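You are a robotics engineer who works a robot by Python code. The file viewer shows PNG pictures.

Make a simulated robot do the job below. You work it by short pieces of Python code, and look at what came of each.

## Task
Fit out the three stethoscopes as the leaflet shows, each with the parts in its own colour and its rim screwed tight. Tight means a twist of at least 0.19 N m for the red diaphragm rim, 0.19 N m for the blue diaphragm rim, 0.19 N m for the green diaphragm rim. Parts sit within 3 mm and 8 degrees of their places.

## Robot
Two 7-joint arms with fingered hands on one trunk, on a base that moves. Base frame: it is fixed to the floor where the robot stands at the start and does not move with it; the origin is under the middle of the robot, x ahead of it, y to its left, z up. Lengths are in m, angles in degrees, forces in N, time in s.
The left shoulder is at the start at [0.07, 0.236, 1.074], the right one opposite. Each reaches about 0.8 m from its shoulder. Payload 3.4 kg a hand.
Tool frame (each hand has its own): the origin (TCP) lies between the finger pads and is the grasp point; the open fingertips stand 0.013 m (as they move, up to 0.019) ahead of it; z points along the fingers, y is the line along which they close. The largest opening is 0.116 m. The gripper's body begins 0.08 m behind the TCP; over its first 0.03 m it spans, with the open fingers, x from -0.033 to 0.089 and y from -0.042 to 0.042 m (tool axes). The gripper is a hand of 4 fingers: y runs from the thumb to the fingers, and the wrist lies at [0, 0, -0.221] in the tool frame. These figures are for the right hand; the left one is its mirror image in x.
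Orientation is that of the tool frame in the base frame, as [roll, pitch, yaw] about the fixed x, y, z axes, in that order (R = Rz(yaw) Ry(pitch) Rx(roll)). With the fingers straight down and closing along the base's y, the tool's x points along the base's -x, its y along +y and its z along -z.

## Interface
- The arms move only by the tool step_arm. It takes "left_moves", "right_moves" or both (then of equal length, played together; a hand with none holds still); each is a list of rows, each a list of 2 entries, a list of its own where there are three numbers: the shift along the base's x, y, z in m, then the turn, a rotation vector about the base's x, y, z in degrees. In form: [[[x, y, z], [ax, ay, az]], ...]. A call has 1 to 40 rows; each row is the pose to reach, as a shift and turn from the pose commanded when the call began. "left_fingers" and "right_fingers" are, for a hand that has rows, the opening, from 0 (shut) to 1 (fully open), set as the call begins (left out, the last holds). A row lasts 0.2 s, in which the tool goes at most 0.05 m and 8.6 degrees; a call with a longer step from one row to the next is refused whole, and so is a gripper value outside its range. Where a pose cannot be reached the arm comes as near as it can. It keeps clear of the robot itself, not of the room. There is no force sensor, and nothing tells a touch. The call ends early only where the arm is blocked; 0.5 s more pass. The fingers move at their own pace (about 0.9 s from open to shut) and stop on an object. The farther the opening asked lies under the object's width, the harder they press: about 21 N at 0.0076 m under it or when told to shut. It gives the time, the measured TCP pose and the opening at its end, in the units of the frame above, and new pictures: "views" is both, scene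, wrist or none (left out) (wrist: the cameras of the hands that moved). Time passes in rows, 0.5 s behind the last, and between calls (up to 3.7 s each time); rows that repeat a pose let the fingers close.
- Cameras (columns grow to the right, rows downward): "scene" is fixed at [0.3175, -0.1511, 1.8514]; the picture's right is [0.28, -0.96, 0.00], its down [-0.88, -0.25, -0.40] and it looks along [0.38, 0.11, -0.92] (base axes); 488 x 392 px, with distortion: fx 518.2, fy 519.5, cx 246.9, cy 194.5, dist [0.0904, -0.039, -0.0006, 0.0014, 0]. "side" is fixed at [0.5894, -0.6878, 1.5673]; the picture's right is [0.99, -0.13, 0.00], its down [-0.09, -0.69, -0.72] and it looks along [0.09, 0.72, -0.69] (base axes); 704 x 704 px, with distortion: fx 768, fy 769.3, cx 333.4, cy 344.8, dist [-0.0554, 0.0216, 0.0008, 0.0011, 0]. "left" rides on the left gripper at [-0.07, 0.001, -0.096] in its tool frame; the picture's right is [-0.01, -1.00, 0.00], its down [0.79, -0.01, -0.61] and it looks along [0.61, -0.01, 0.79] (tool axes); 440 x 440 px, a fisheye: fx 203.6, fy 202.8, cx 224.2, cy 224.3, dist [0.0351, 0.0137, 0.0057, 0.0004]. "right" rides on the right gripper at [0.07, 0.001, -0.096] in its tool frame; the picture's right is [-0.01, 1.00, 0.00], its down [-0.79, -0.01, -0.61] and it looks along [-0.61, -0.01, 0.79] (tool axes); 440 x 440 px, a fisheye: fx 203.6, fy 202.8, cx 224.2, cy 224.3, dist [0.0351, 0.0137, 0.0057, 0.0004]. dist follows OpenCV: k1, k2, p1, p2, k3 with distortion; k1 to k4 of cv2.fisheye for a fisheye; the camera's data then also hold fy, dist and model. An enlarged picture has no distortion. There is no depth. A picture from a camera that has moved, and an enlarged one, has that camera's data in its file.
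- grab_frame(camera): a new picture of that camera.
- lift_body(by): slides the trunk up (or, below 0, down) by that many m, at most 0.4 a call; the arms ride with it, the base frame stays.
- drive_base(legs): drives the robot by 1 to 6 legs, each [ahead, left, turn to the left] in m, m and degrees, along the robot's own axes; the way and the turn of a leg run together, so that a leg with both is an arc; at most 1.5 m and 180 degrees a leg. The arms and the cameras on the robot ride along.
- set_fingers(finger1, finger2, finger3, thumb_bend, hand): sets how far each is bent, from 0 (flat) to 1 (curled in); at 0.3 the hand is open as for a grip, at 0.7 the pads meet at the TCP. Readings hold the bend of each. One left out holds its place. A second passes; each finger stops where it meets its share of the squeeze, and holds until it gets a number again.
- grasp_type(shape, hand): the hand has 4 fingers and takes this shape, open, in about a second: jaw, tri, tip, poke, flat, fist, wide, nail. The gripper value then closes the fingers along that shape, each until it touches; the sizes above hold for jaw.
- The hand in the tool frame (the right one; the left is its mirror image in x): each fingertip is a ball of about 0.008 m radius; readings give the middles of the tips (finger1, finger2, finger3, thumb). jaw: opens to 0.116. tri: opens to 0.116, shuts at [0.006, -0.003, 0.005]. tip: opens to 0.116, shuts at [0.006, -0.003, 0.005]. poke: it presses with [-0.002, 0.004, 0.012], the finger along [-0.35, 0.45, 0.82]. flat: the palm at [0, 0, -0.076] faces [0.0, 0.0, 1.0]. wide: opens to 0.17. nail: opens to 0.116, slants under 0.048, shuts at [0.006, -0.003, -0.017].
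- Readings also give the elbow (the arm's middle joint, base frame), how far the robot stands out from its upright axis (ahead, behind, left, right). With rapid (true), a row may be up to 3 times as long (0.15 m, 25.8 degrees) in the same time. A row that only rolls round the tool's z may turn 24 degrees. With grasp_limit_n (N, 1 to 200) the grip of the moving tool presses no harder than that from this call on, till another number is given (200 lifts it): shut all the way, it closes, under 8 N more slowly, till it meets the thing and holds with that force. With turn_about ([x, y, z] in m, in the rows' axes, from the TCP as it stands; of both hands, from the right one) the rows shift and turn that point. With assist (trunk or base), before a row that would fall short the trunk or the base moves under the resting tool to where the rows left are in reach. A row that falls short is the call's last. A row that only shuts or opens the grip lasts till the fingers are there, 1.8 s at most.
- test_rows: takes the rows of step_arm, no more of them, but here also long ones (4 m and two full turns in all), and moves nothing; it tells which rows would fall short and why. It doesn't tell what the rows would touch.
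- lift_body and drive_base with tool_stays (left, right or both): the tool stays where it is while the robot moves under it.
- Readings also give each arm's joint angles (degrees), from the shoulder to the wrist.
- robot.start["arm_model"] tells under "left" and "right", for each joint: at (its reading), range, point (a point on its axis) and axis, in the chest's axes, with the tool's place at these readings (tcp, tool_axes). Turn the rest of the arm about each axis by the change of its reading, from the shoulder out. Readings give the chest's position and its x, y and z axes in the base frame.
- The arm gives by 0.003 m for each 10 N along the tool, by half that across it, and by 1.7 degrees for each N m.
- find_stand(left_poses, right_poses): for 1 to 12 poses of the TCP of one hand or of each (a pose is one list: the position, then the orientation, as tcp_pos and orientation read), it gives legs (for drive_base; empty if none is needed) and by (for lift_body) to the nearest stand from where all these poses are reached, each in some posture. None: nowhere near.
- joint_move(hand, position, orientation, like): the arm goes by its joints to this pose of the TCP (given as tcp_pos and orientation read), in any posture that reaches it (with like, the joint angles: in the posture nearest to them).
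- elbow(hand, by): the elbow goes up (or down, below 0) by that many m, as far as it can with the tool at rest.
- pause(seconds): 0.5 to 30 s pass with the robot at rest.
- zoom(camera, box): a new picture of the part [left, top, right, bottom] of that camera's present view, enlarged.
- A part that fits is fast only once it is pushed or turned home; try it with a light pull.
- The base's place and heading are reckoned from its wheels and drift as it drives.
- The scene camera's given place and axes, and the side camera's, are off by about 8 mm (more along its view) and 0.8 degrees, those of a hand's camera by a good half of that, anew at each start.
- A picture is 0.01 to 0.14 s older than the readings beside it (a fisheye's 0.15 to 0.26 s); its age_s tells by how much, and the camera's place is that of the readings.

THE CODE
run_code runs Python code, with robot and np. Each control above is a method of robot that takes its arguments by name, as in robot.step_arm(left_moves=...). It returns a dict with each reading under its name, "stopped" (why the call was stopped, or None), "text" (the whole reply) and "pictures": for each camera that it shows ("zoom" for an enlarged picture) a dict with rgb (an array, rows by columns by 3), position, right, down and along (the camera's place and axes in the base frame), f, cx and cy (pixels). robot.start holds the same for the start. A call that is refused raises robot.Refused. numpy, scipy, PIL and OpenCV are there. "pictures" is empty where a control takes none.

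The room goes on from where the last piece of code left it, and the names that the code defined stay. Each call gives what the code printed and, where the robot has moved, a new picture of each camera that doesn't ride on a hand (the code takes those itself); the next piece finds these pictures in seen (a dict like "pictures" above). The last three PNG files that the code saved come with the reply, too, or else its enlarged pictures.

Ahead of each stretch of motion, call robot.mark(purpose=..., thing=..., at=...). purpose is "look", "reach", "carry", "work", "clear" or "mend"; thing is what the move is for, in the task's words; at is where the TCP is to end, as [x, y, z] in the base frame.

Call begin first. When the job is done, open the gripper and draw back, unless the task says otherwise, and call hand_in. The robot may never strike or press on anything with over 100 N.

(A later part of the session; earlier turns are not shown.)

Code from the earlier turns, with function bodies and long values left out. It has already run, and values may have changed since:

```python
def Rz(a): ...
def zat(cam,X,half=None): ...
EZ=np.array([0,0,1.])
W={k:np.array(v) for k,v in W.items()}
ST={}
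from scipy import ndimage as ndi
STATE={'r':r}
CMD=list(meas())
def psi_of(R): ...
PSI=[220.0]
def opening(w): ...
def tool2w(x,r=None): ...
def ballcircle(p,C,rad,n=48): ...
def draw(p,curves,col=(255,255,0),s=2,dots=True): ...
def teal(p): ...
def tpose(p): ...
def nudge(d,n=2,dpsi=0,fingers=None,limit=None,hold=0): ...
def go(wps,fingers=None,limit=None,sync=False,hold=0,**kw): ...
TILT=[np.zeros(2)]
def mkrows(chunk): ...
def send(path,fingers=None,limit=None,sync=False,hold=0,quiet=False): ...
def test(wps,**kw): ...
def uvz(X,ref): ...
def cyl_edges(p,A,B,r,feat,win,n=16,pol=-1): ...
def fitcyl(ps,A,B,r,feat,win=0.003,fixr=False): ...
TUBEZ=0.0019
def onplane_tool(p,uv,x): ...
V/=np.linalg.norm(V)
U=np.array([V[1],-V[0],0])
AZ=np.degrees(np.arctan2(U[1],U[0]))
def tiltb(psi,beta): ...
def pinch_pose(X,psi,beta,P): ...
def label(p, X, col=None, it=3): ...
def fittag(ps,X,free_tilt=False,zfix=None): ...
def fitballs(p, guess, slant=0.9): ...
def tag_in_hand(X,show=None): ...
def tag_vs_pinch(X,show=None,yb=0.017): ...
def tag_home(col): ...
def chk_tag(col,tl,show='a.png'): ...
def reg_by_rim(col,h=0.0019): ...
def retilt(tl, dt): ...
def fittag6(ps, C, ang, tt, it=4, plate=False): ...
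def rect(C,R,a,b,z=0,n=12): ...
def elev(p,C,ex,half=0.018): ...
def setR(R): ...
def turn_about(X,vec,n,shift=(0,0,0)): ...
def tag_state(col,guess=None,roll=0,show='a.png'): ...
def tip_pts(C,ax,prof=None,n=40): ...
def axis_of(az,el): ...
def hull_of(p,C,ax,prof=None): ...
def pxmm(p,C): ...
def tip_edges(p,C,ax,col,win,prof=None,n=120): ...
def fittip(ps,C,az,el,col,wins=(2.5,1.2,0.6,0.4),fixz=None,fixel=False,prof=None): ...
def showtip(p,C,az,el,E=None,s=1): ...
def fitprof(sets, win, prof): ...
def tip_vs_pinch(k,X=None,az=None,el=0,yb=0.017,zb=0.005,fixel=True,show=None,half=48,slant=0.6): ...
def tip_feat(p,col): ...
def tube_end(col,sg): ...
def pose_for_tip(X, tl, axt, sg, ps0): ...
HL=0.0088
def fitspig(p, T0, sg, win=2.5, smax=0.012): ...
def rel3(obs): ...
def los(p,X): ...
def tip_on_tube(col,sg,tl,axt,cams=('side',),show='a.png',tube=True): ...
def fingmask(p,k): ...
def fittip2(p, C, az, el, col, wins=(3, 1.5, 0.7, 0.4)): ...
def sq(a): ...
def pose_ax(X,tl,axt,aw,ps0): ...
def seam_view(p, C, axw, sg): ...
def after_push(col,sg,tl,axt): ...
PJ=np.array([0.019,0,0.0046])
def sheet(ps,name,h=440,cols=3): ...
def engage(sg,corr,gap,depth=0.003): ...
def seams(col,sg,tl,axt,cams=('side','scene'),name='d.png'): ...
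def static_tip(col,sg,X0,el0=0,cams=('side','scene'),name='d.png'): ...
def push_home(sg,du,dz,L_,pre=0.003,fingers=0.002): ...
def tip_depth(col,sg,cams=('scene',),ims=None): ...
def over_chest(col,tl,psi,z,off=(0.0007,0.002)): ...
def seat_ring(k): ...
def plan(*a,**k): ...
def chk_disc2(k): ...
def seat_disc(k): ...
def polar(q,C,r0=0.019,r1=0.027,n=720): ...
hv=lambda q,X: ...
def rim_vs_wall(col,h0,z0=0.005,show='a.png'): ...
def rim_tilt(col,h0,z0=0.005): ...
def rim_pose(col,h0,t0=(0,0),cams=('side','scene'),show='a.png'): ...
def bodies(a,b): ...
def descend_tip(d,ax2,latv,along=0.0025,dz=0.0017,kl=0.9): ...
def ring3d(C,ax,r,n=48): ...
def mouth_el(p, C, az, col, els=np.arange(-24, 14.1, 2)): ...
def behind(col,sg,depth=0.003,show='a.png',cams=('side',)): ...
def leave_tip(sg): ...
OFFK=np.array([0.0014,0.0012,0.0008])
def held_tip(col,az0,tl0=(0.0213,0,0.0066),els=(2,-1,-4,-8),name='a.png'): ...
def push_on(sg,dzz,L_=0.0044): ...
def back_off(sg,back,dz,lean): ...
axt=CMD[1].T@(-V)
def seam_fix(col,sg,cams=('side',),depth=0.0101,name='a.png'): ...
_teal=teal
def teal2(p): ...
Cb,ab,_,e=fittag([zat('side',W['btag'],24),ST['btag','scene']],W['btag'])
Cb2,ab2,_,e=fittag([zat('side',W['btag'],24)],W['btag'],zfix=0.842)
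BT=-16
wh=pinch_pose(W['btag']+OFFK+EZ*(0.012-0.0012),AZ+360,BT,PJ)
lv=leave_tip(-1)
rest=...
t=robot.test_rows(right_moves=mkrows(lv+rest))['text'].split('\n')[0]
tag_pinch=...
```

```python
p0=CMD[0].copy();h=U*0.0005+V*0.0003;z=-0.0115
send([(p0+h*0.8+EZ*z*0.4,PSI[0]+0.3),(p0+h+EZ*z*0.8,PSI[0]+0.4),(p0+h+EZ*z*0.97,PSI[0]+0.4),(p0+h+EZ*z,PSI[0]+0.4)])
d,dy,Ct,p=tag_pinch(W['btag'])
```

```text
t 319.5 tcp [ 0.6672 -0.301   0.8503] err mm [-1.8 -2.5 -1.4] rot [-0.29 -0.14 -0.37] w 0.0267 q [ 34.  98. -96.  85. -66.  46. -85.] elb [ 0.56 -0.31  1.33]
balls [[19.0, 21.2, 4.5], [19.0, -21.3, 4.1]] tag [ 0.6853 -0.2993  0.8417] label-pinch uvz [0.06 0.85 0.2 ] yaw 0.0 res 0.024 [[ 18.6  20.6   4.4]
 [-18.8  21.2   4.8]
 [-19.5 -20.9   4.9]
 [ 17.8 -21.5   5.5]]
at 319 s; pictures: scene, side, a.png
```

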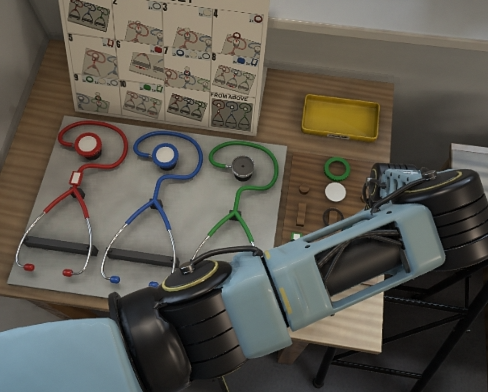

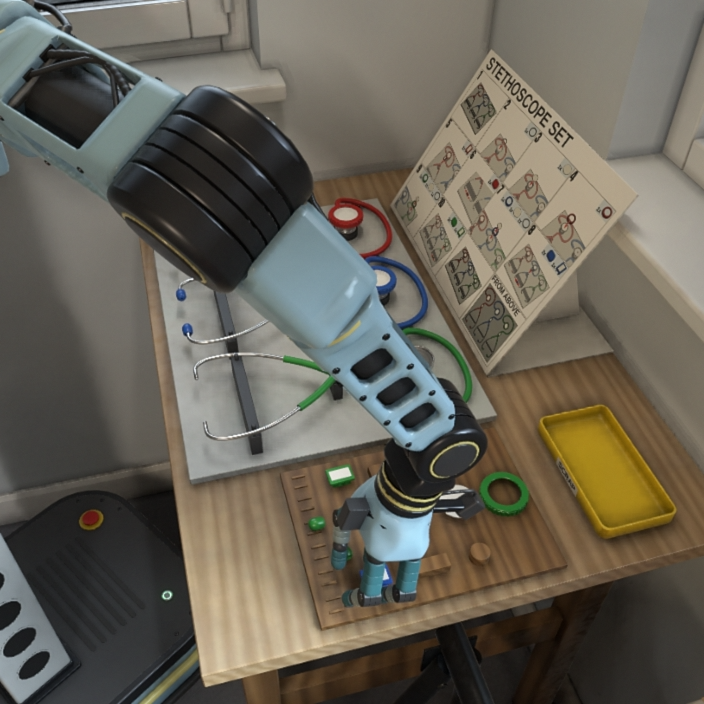

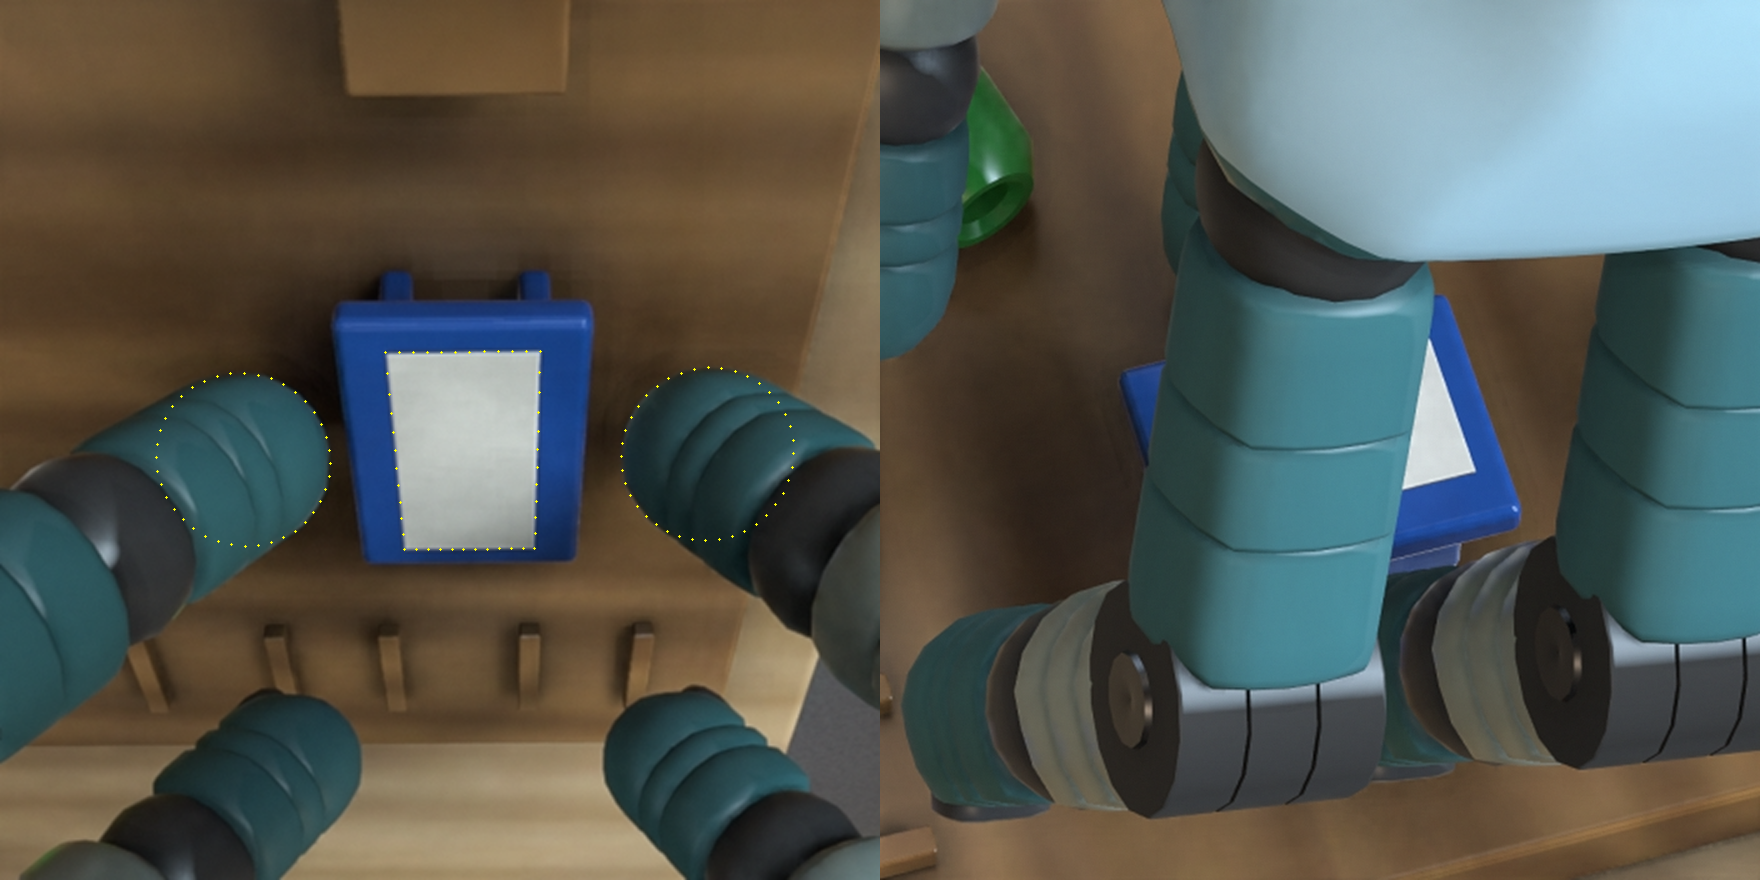

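```python
r=nudge(-EZ*0.0011+V*0.0008,1,fingers=opening(0.016),limit=4,hold=2)
d,dy,Ct,p=tag_pinch(W['btag'],yb=0.0175,show='b.png')
if 0.0005<d[2]<0.003:
    robot.mark(purpose="carry",thing="blue name tag",at=[float(v) for v in pinch_pose(tag_home('b'),AZ+360,BT,PJ)[0]])
    nudge(EZ*0.010,2,limit=3)
    p,tl,ax,nt=tag_in_hand(Ct+EZ*0.009,'a.png');print(np.array(STATE['r']['right_fingertips'])*1000)
```

```text
t 320.5 tcp [ 0.6683 -0.3008  0.8493] err mm [-0.6 -3.1 -1.3] rot [-0.29 -0.14 -0.37] w 0.0187 q [ 34.  97. -96.  85. -66.  46. -85.] elb [ 0.56 -0.3   1.32]
balls [[19.0, 17.0, 4.0], [19.0, -17.5, 3.1]] tag [ 0.6864 -0.2993  0.8425] label-pinch uvz [-0.35 -0.24  1.37] yaw 0.1 res 0.016 [[ 19.2  17.7   3.7]
 [-18.5  11.2   2.8]
 [-19.  -12.2   3. ]
 [ 17.9 -17.5   3.8]]
t 321.5 tcp [ 0.6682 -0.2998  0.8608] err mm [-0.7 -2.1  0.2] rot [-0.27 -0.24 -0.37] w 0.0194 q [ 34.  99. -96.  87. -67.  47. -84.] elb [ 0.56 -0.31  1.33]
tag [ 0.6856 -0.2978  0.8522] tool [18.21 -0.11  2.66] axis(tool) [ -0.1 -15.8] normal(tool) [-15.8   0.3] world tilt [ 0.2 -0. ] res 0.011
[[ 19.2  17.7   3.7]
 [-19.4  12.7   3.8]
 [-19.  -12.2   3. ]
 [ 17.9 -17.5   3.8]]
at 322 s; pictures: scene, side, b.png, a.png
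```

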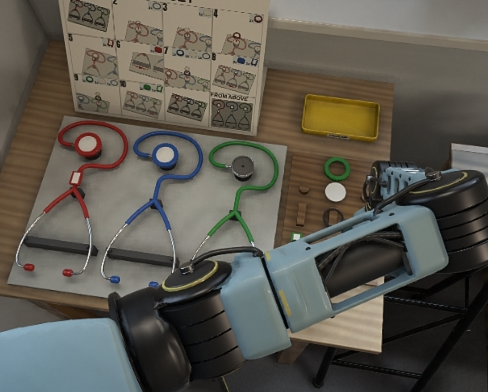

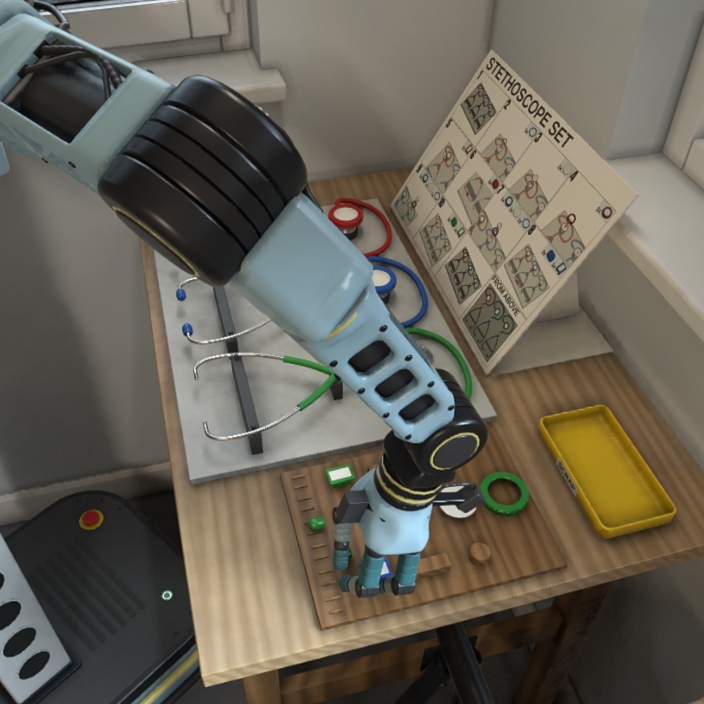

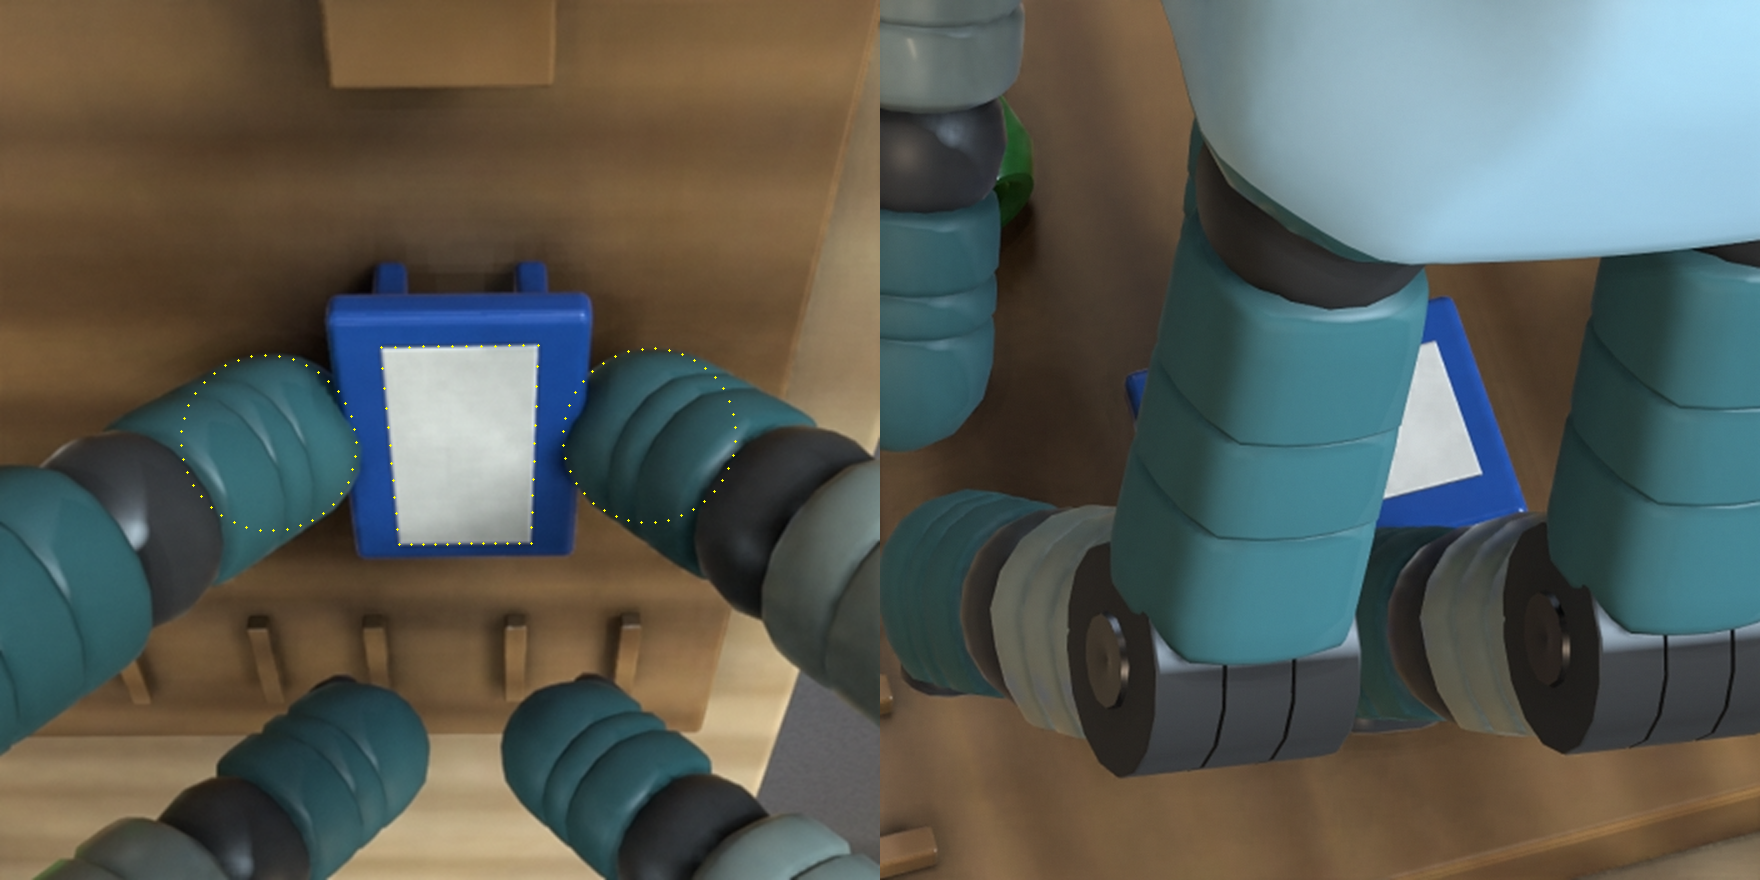

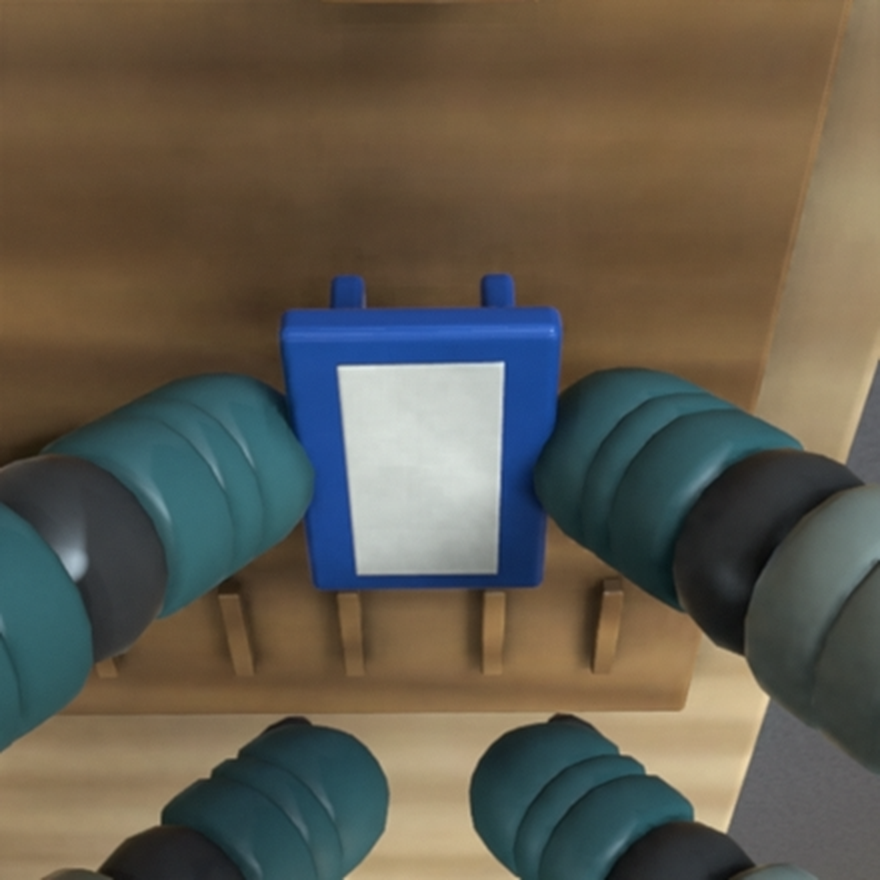

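```python
w1=pinch_pose(tag_home('b')+[0.0012,0.0020,0.0012]+EZ*0.013,AZ+360.3,BT,tl)
wps=[(CMD[0]+[0,0.008,0.064],PSI[0],TILT[0]),(w1[0]+[0,-0.004,0.028],w1[1],w1[2]),w1]
if test(wps,vend=0.006):
    go(wps,vend=0.006)
    def tag_over(col,tl,show='a.png'):
        p,tl,ax,nt=tag_in_hand(tool2w(tl)[0]);t,R=tpose(p);Ct=t+R@tl;H=tag_home(col)
        off,q=reg_by_rim(col);print('tag-home: raw',uvz(Ct,H).round(2),'registered',uvz(Ct+off,H).round(2),'yaw %.1f'%(np.degrees(np.arctan2((R@ax)[1],(R@ax)[0]))-AZ))
        C=W[col+'ch'];p2=zat('right',H,75)
        X=H-off;X[2]=C[2]+TUBEZ-off[2]
        tube=[X+U*s+V*v for s in np.linspace(-0.024,0.024,25) for v in (-0.005,0.005)]
        sheet([draw(p2,[np.array(tube),rect(Ct,Rz(AZ),0.012,0.0065)]),zat('side',H,36)],show,880,2);return p2,tl,Ct,off
    p2,tl,Ct,off=tag_over('b',tl)
```

```text
17 every row is in reach
t 325.2 tcp [0.6627 0.1388 0.8959] err mm [-1.2 -1.4 -2.2] rot [-0.18 -0.12 -0.29] w 0.0195 q [  51.   49.  -74.   88. -100.   81.  -22.] elb [ 0.64 -0.13  1.2 ]
tag [0.68   0.1421 0.89  ] tool [18.55 -0.16  2.35] axis(tool) [ -0.1 -15.7] normal(tool) [-15.7   0.8] world tilt [0.6 0.2] res 0.010
rim in hand picture minus known [ 0.71  1.11 -0.88] res 0.00
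tag-home: raw [ 0.9   1.43 13.68] registered [ 0.19  0.32 14.56] yaw 0.3
at 325 s; pictures: scene, side, a.png
```

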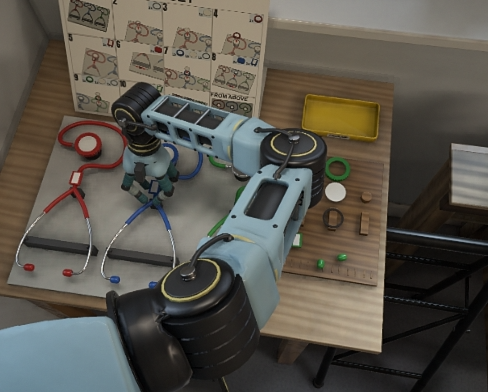

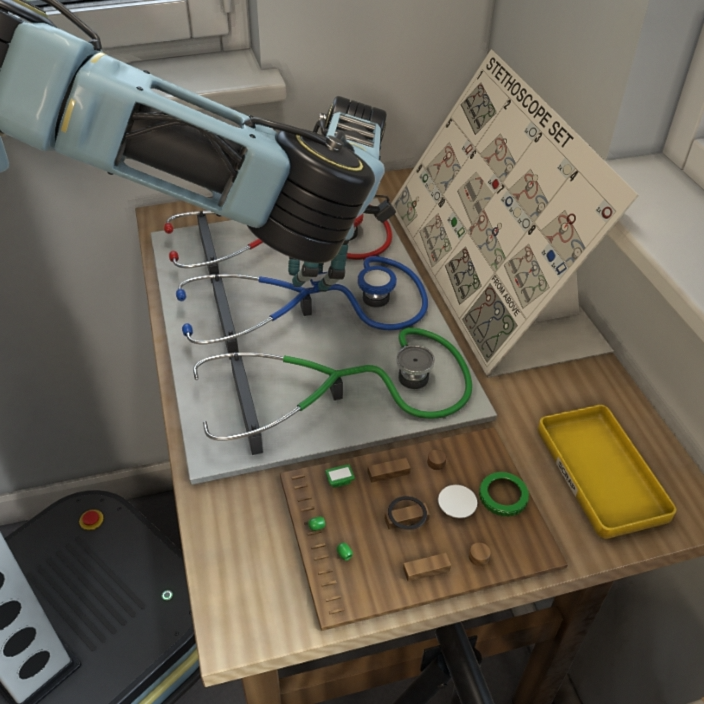

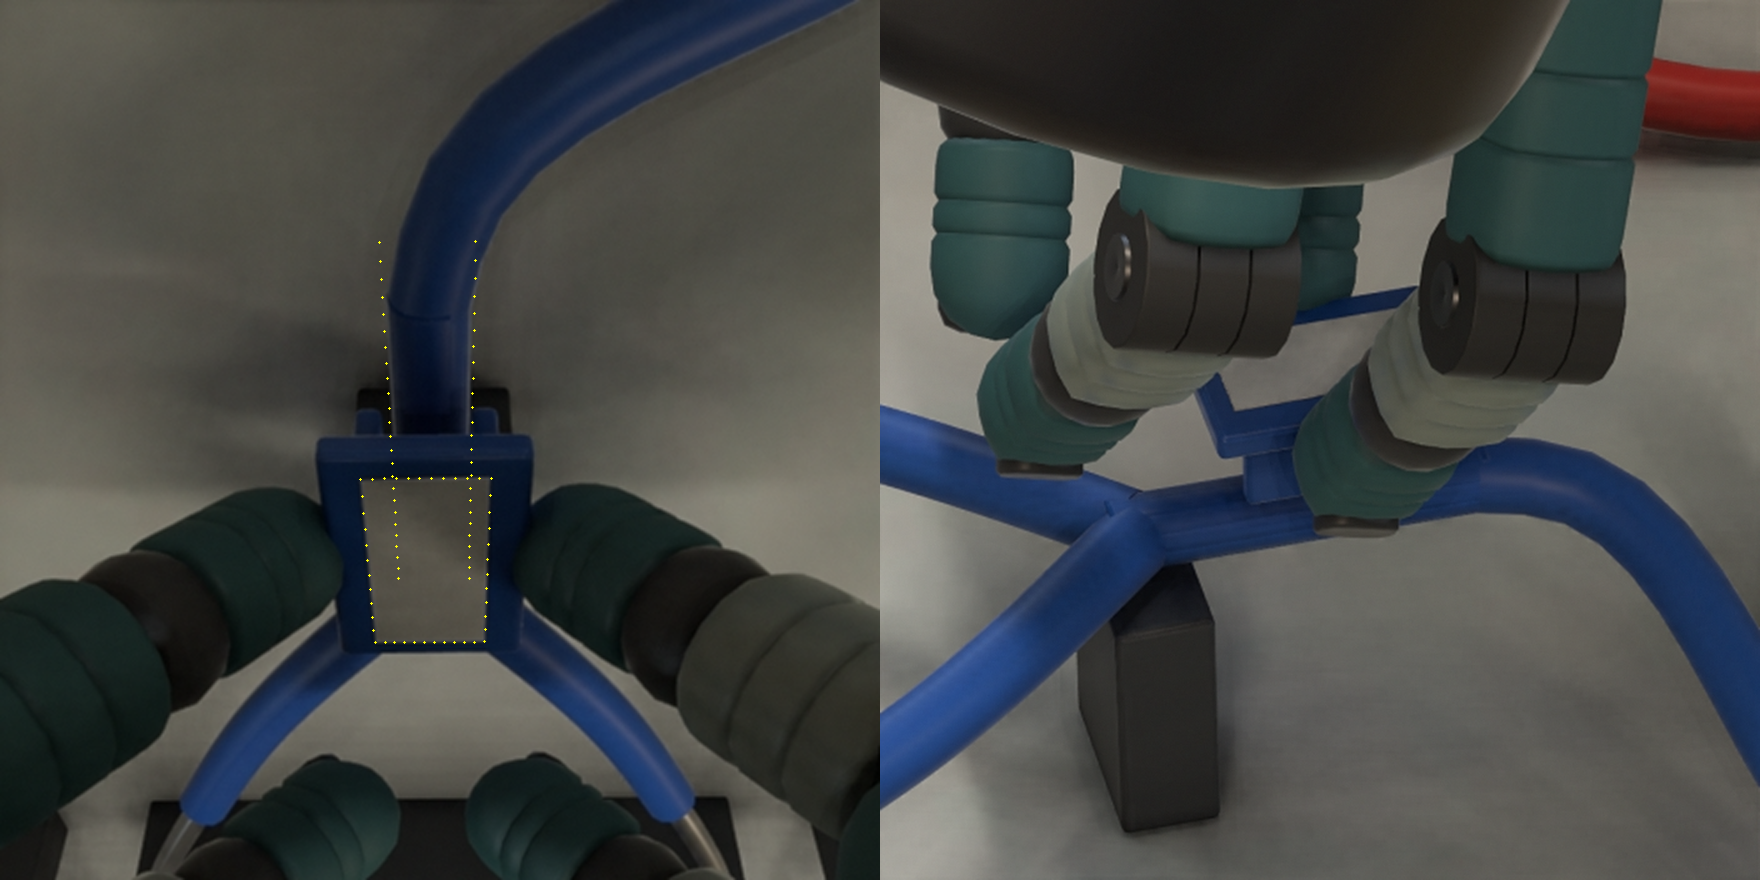

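```python
robot.mark(purpose="work",thing="blue name tag",at=[float(v) for v in CMD[0]-EZ*0.016])
p0=CMD[0].copy();h=-V*0.0003-U*0.0002
send([(p0+h-EZ*z,PSI[0]-0.2) for z in (0.003,0.0068,0.008)])
p2,tl,Ct,off=tag_over('b',tl);print(np.array(STATE['r']['right_fingertips'])*1000)
```

```text
t 326.3 tcp [0.6623 0.1372 0.8898] err mm [-1.4 -2.7 -0.3] rot [-0.12 -0.12 -0.1 ] w 0.0195 q [  50.   48.  -74.   87. -100.   80.  -23.] elb [ 0.63 -0.13  1.2 ]
tag [0.6796 0.1399 0.8822] tool [18.52 -0.15  2.34] axis(tool) [ -0.1 -15.7] normal(tool) [-15.7   0.8] world tilt [0.5 0.1] res 0.010
rim in hand picture minus known [ 1.17 -0.48 -0.5 ] res 0.00
tag-home: raw [ 0.25 -0.67  5.85] registered [-0.92 -0.19  6.34] yaw 0.2
[[ 19.2  17.7   3.7]
 [-19.4  12.7   3.8]
 [-19.  -12.2   3. ]
 [ 17.9 -17.5   3.8]]
at 326 s; pictures: scene, side, a.png
```

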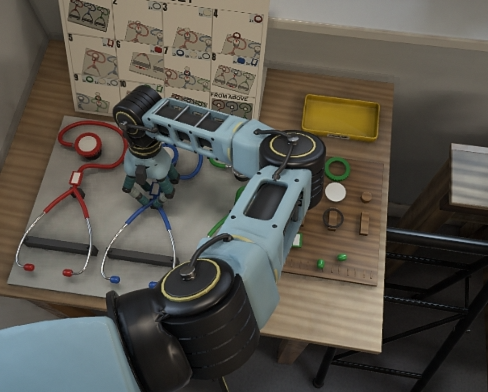

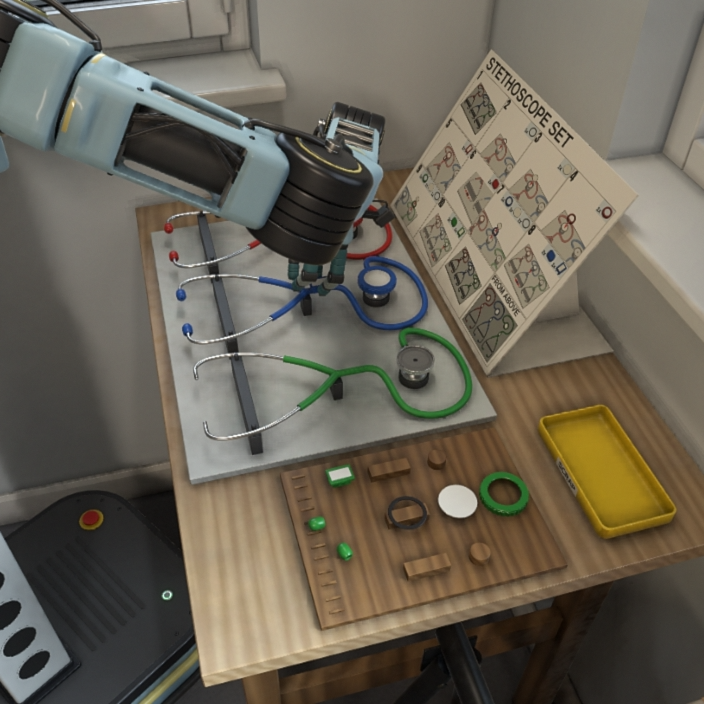

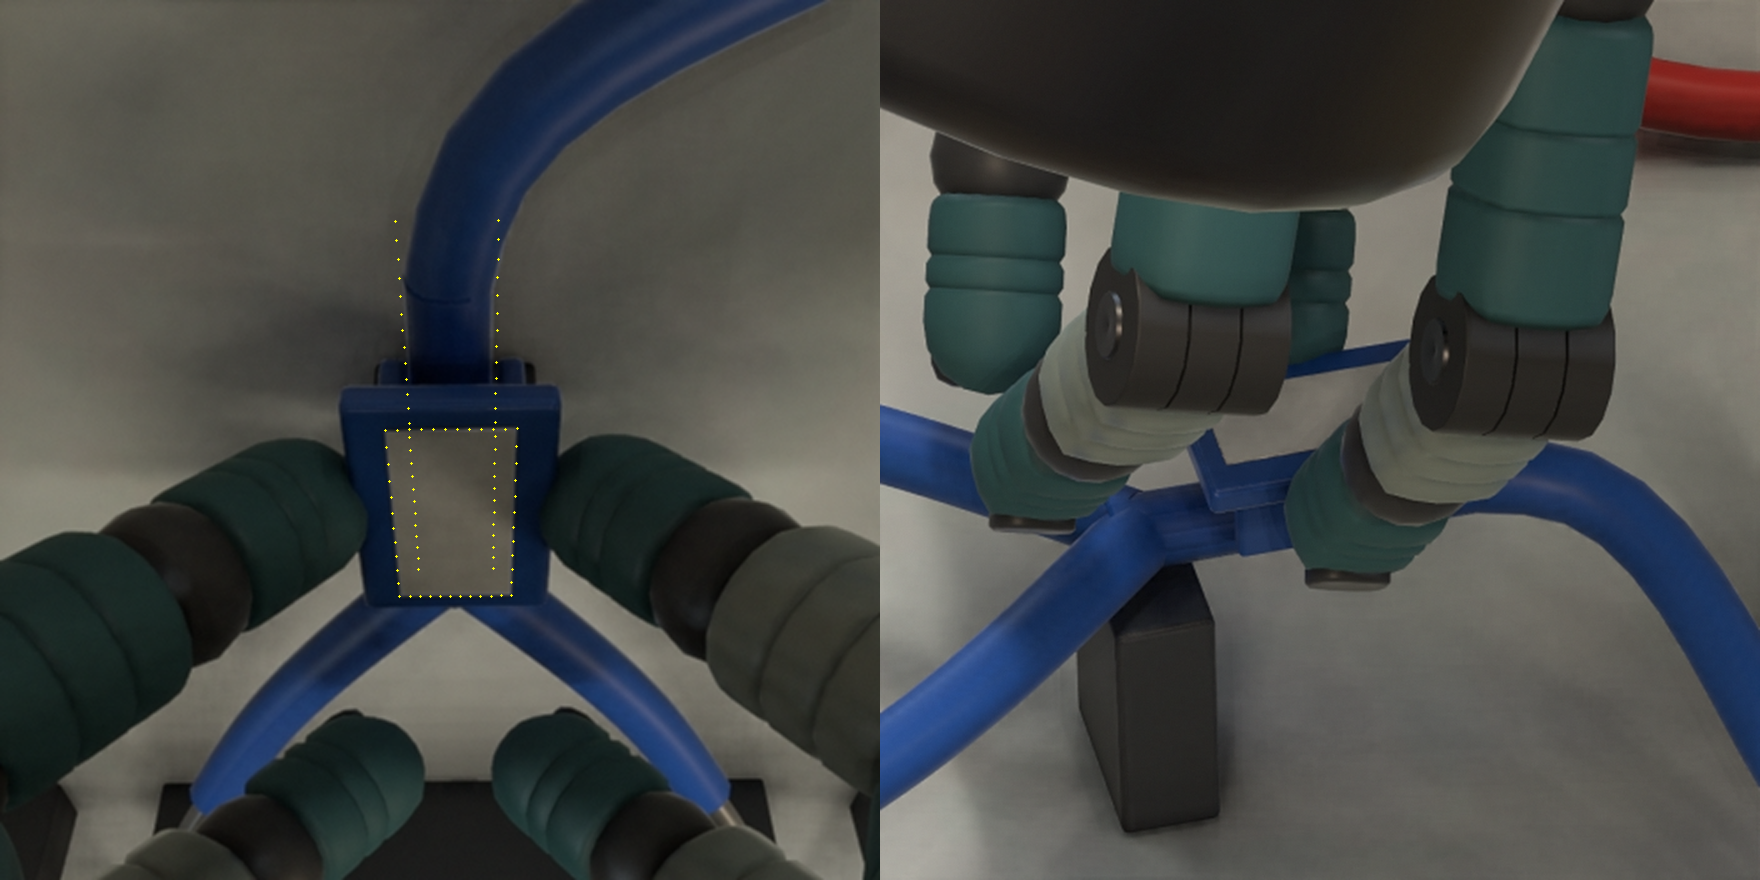

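```python
p0=CMD[0].copy();h=U*0.0007+V*0.0002
send([(p0+h*min(1,z/0.003)-EZ*z,PSI[0]) for z in (0.0012,0.004,0.0068,0.0082,0.0083)],limit=8)
p2,tl,Ct,off=tag_over('b',tl);print(np.array(STATE['r']['right_fingertips'])*1000)
```

```text
t 327.9 tcp [0.6641 0.1384 0.8828] err mm [-0.3 -1.8  1. ] rot [-0.21 -0.23  0.03] w 0.0174 q [  50.   48.  -75.   85. -100.   79.  -24.] elb [ 0.63 -0.13  1.2 ]
tag [0.6807 0.1408 0.8765] tool [17.25  0.3   0.44] axis(tool) [ -0.1 -15.3] normal(tool) [-15.3   0.5] world tilt [0.4 0.3] res 0.012
rim in hand picture minus known [ 1.08  0.05 -0.85] res 0.00
tag-home: raw [1.39 0.04 0.13] registered [ 0.31 -0.    0.98] yaw 0.2
[[ 18.8  17.3   5.8]
 [-18.8  11.3   2.4]
 [-19.  -10.5   3.1]
 [ 17.9 -17.5   3.8]]
at 328 s; pictures: scene, side, a.png
```

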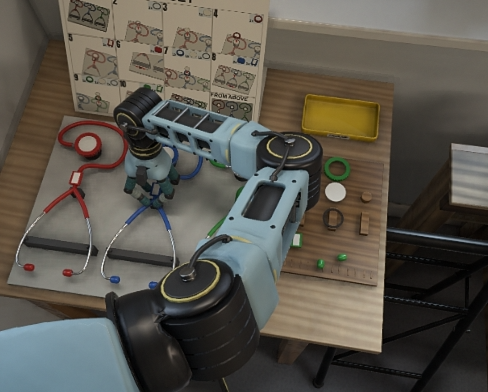

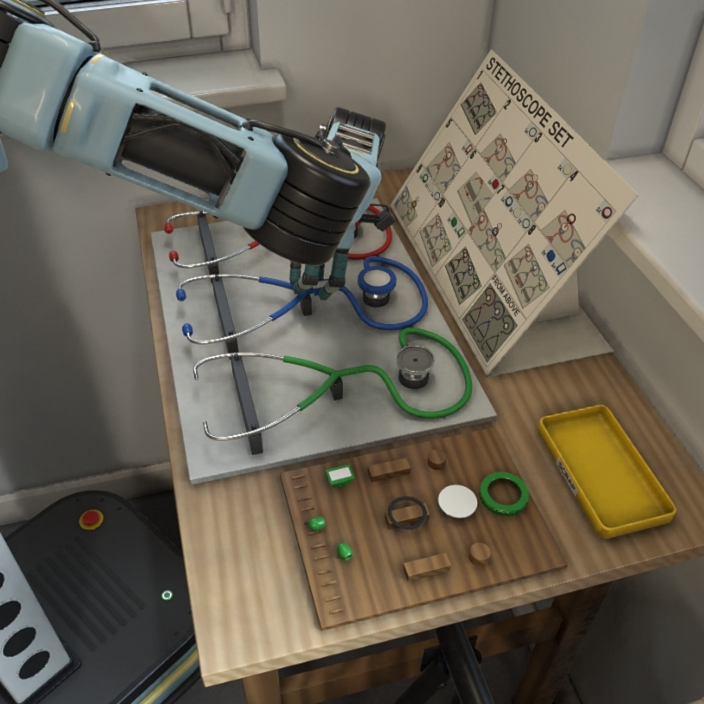

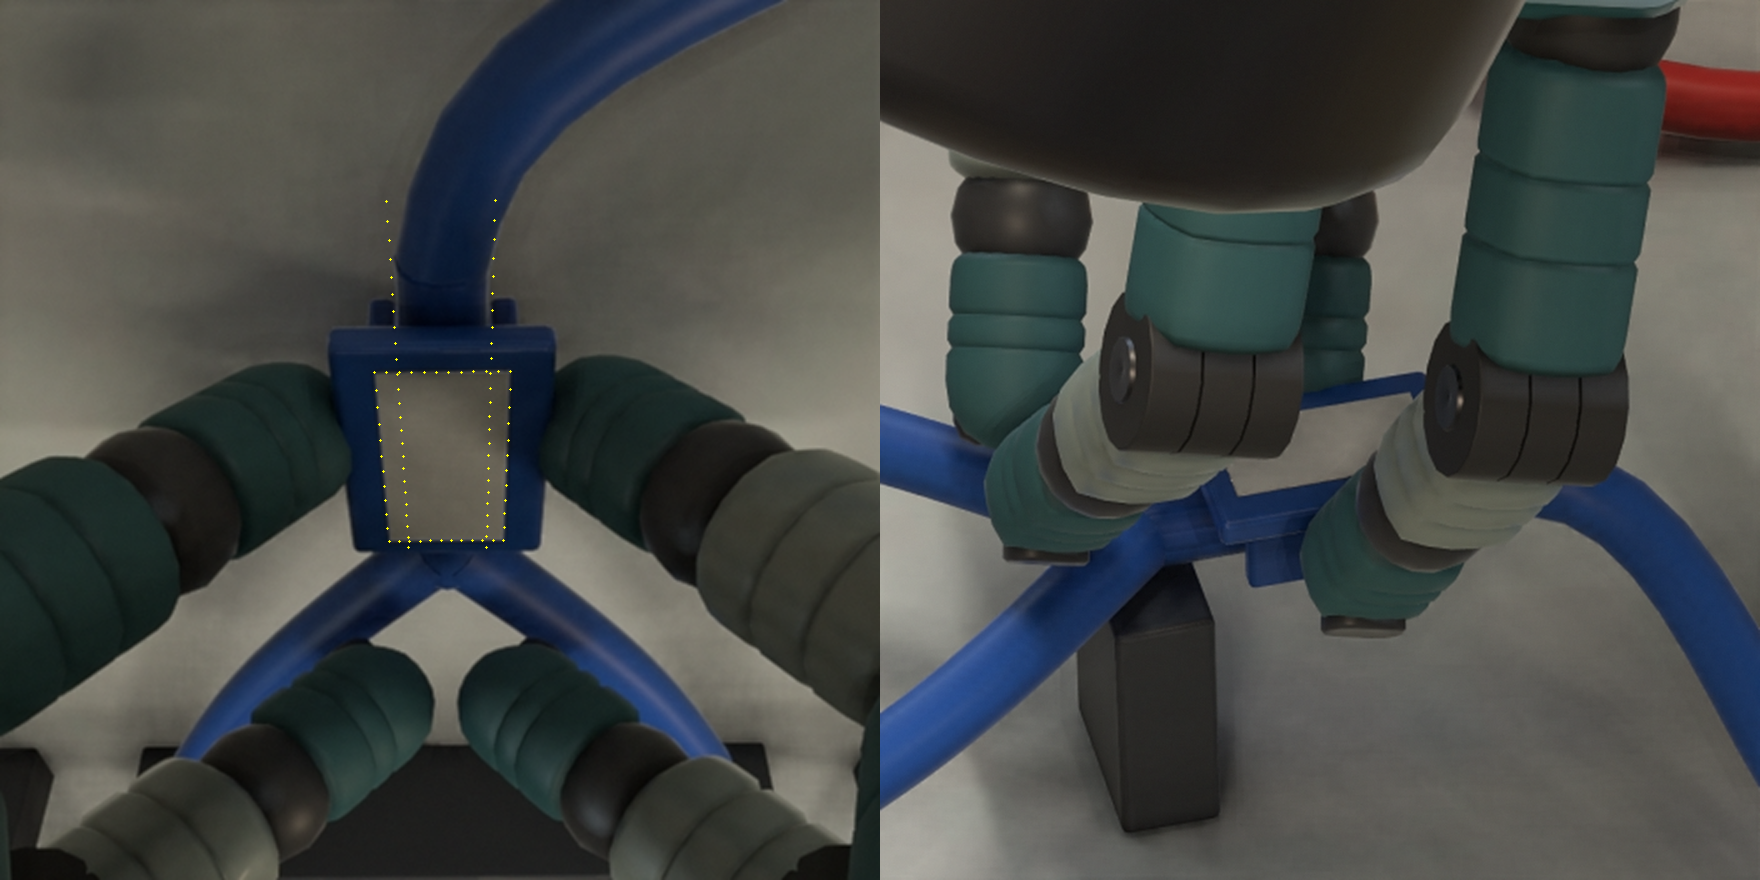

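```python
def tag_static(col,cams=('side','scene'),show='a.png',z0=0.0):
    global teal
    H=tag_home(col);qs=[zat(c,H,{'side':24,'scene':18}[c]) for c in cams];teal=teal2
    try:
        C6,a6,t6,e,R6=fittag6(qs,H+EZ*z0,AZ,np.zeros(2));print(col,'tag-home',uvz(C6,H).round(2),'yaw %.1f roll %.1f pitch %.1f res %.3f'%(a6-AZ,t6@U[:2],t6@V[:2],e))
    finally: teal=_teal
    if show: sheet([draw(q,[rect(H,Rz(AZ),0.012,0.0065),rect(H,Rz(AZ),0.0105,0.0075,-0.0137)],s=1) for q in qs],show,880,2)
    return qs
qs=tag_static('b');qr=tag_static('r',show='b.png')
```

```text
b tag-home [-0.13  0.01 -0.33] yaw 0.3 roll 0.8 pitch -0.1 res 0.036
r tag-home [ 0.49  0.68 -1.27] yaw 0.0 roll -0.0 pitch 0.1 res 0.021
at 328 s; pictures: a.png, b.png
```

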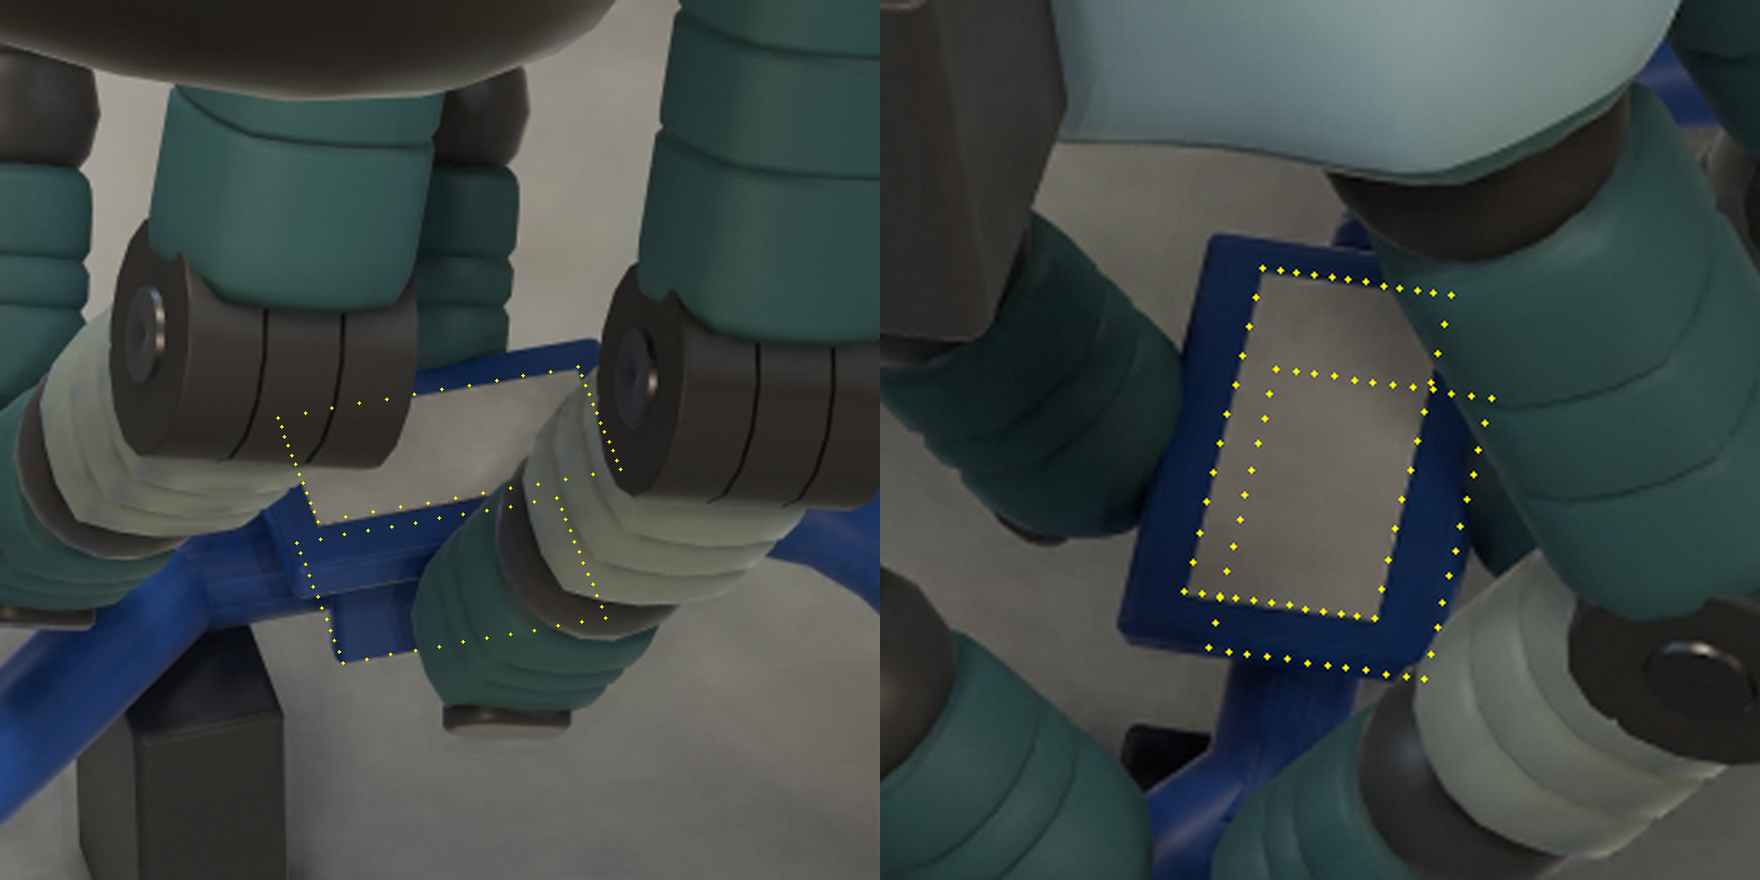

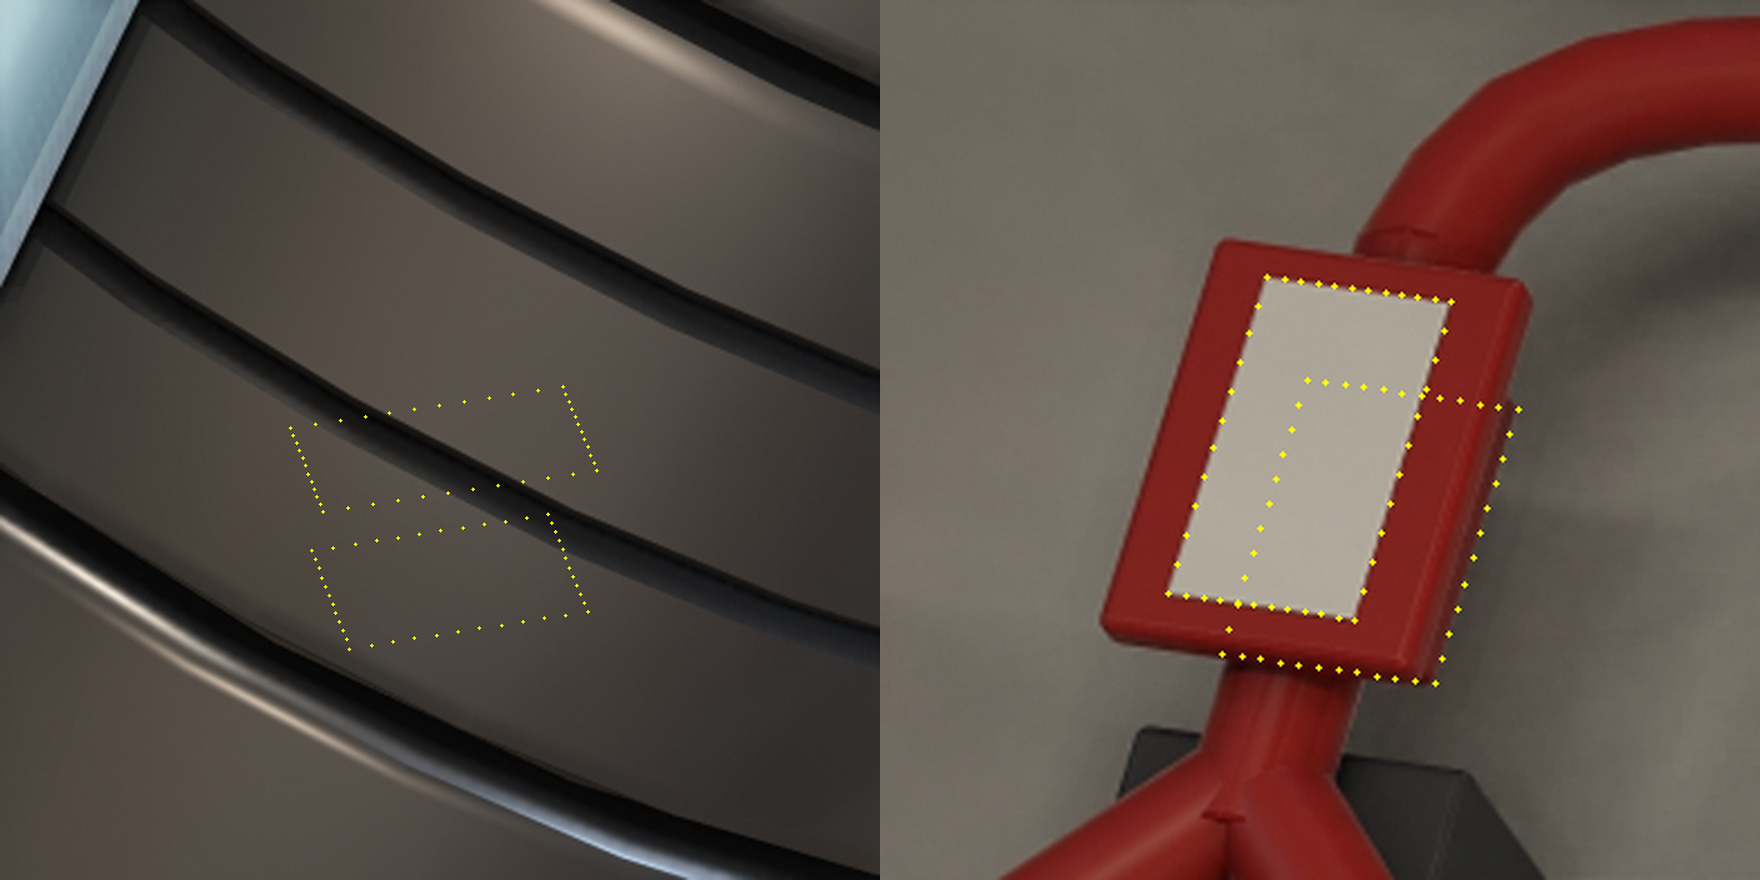

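```python
nudge(EZ*0.0048,2,limit=4)
qs=tag_static('b');p2,tl,Ct,off=tag_over('b',tl+[0.0005,0,0.002],show='b.png');print(np.array(STATE['r']['right_fingertips'])*1000)
```

```text
t 328.9 tcp [0.6629 0.1385 0.8843] err mm [-1.5 -1.7 -2.3] rot [-0.23 -0.03  0.13] w 0.0171 q [  50.   48.  -74.   86. -100.   80.  -23.] elb [ 0.64 -0.13  1.2 ]
b tag-home [-0.09  0.04 -0.11] yaw 0.3 roll 0.8 pitch -0.2 res 0.037
tag [0.6806 0.1412 0.877 ] tool [17.81  0.08  2.38] axis(tool) [ -0.1 -15.5] normal(tool) [-15.5   0.7] world tilt [0.5 0.4] res 0.010
rim in hand picture minus known [ 1.    0.33 -0.64] res 0.00
tag-home: raw [1.43 0.45 0.7 ] registered [0.43 0.12 1.34] yaw 0.1
[[ 18.8  17.3   5.8]
 [-18.8  11.3   2.4]
 [-19.  -10.5   3.1]
 [ 17.9 -17.5   3.8]]
at 329 s; pictures: scene, side, a.png, b.png
```

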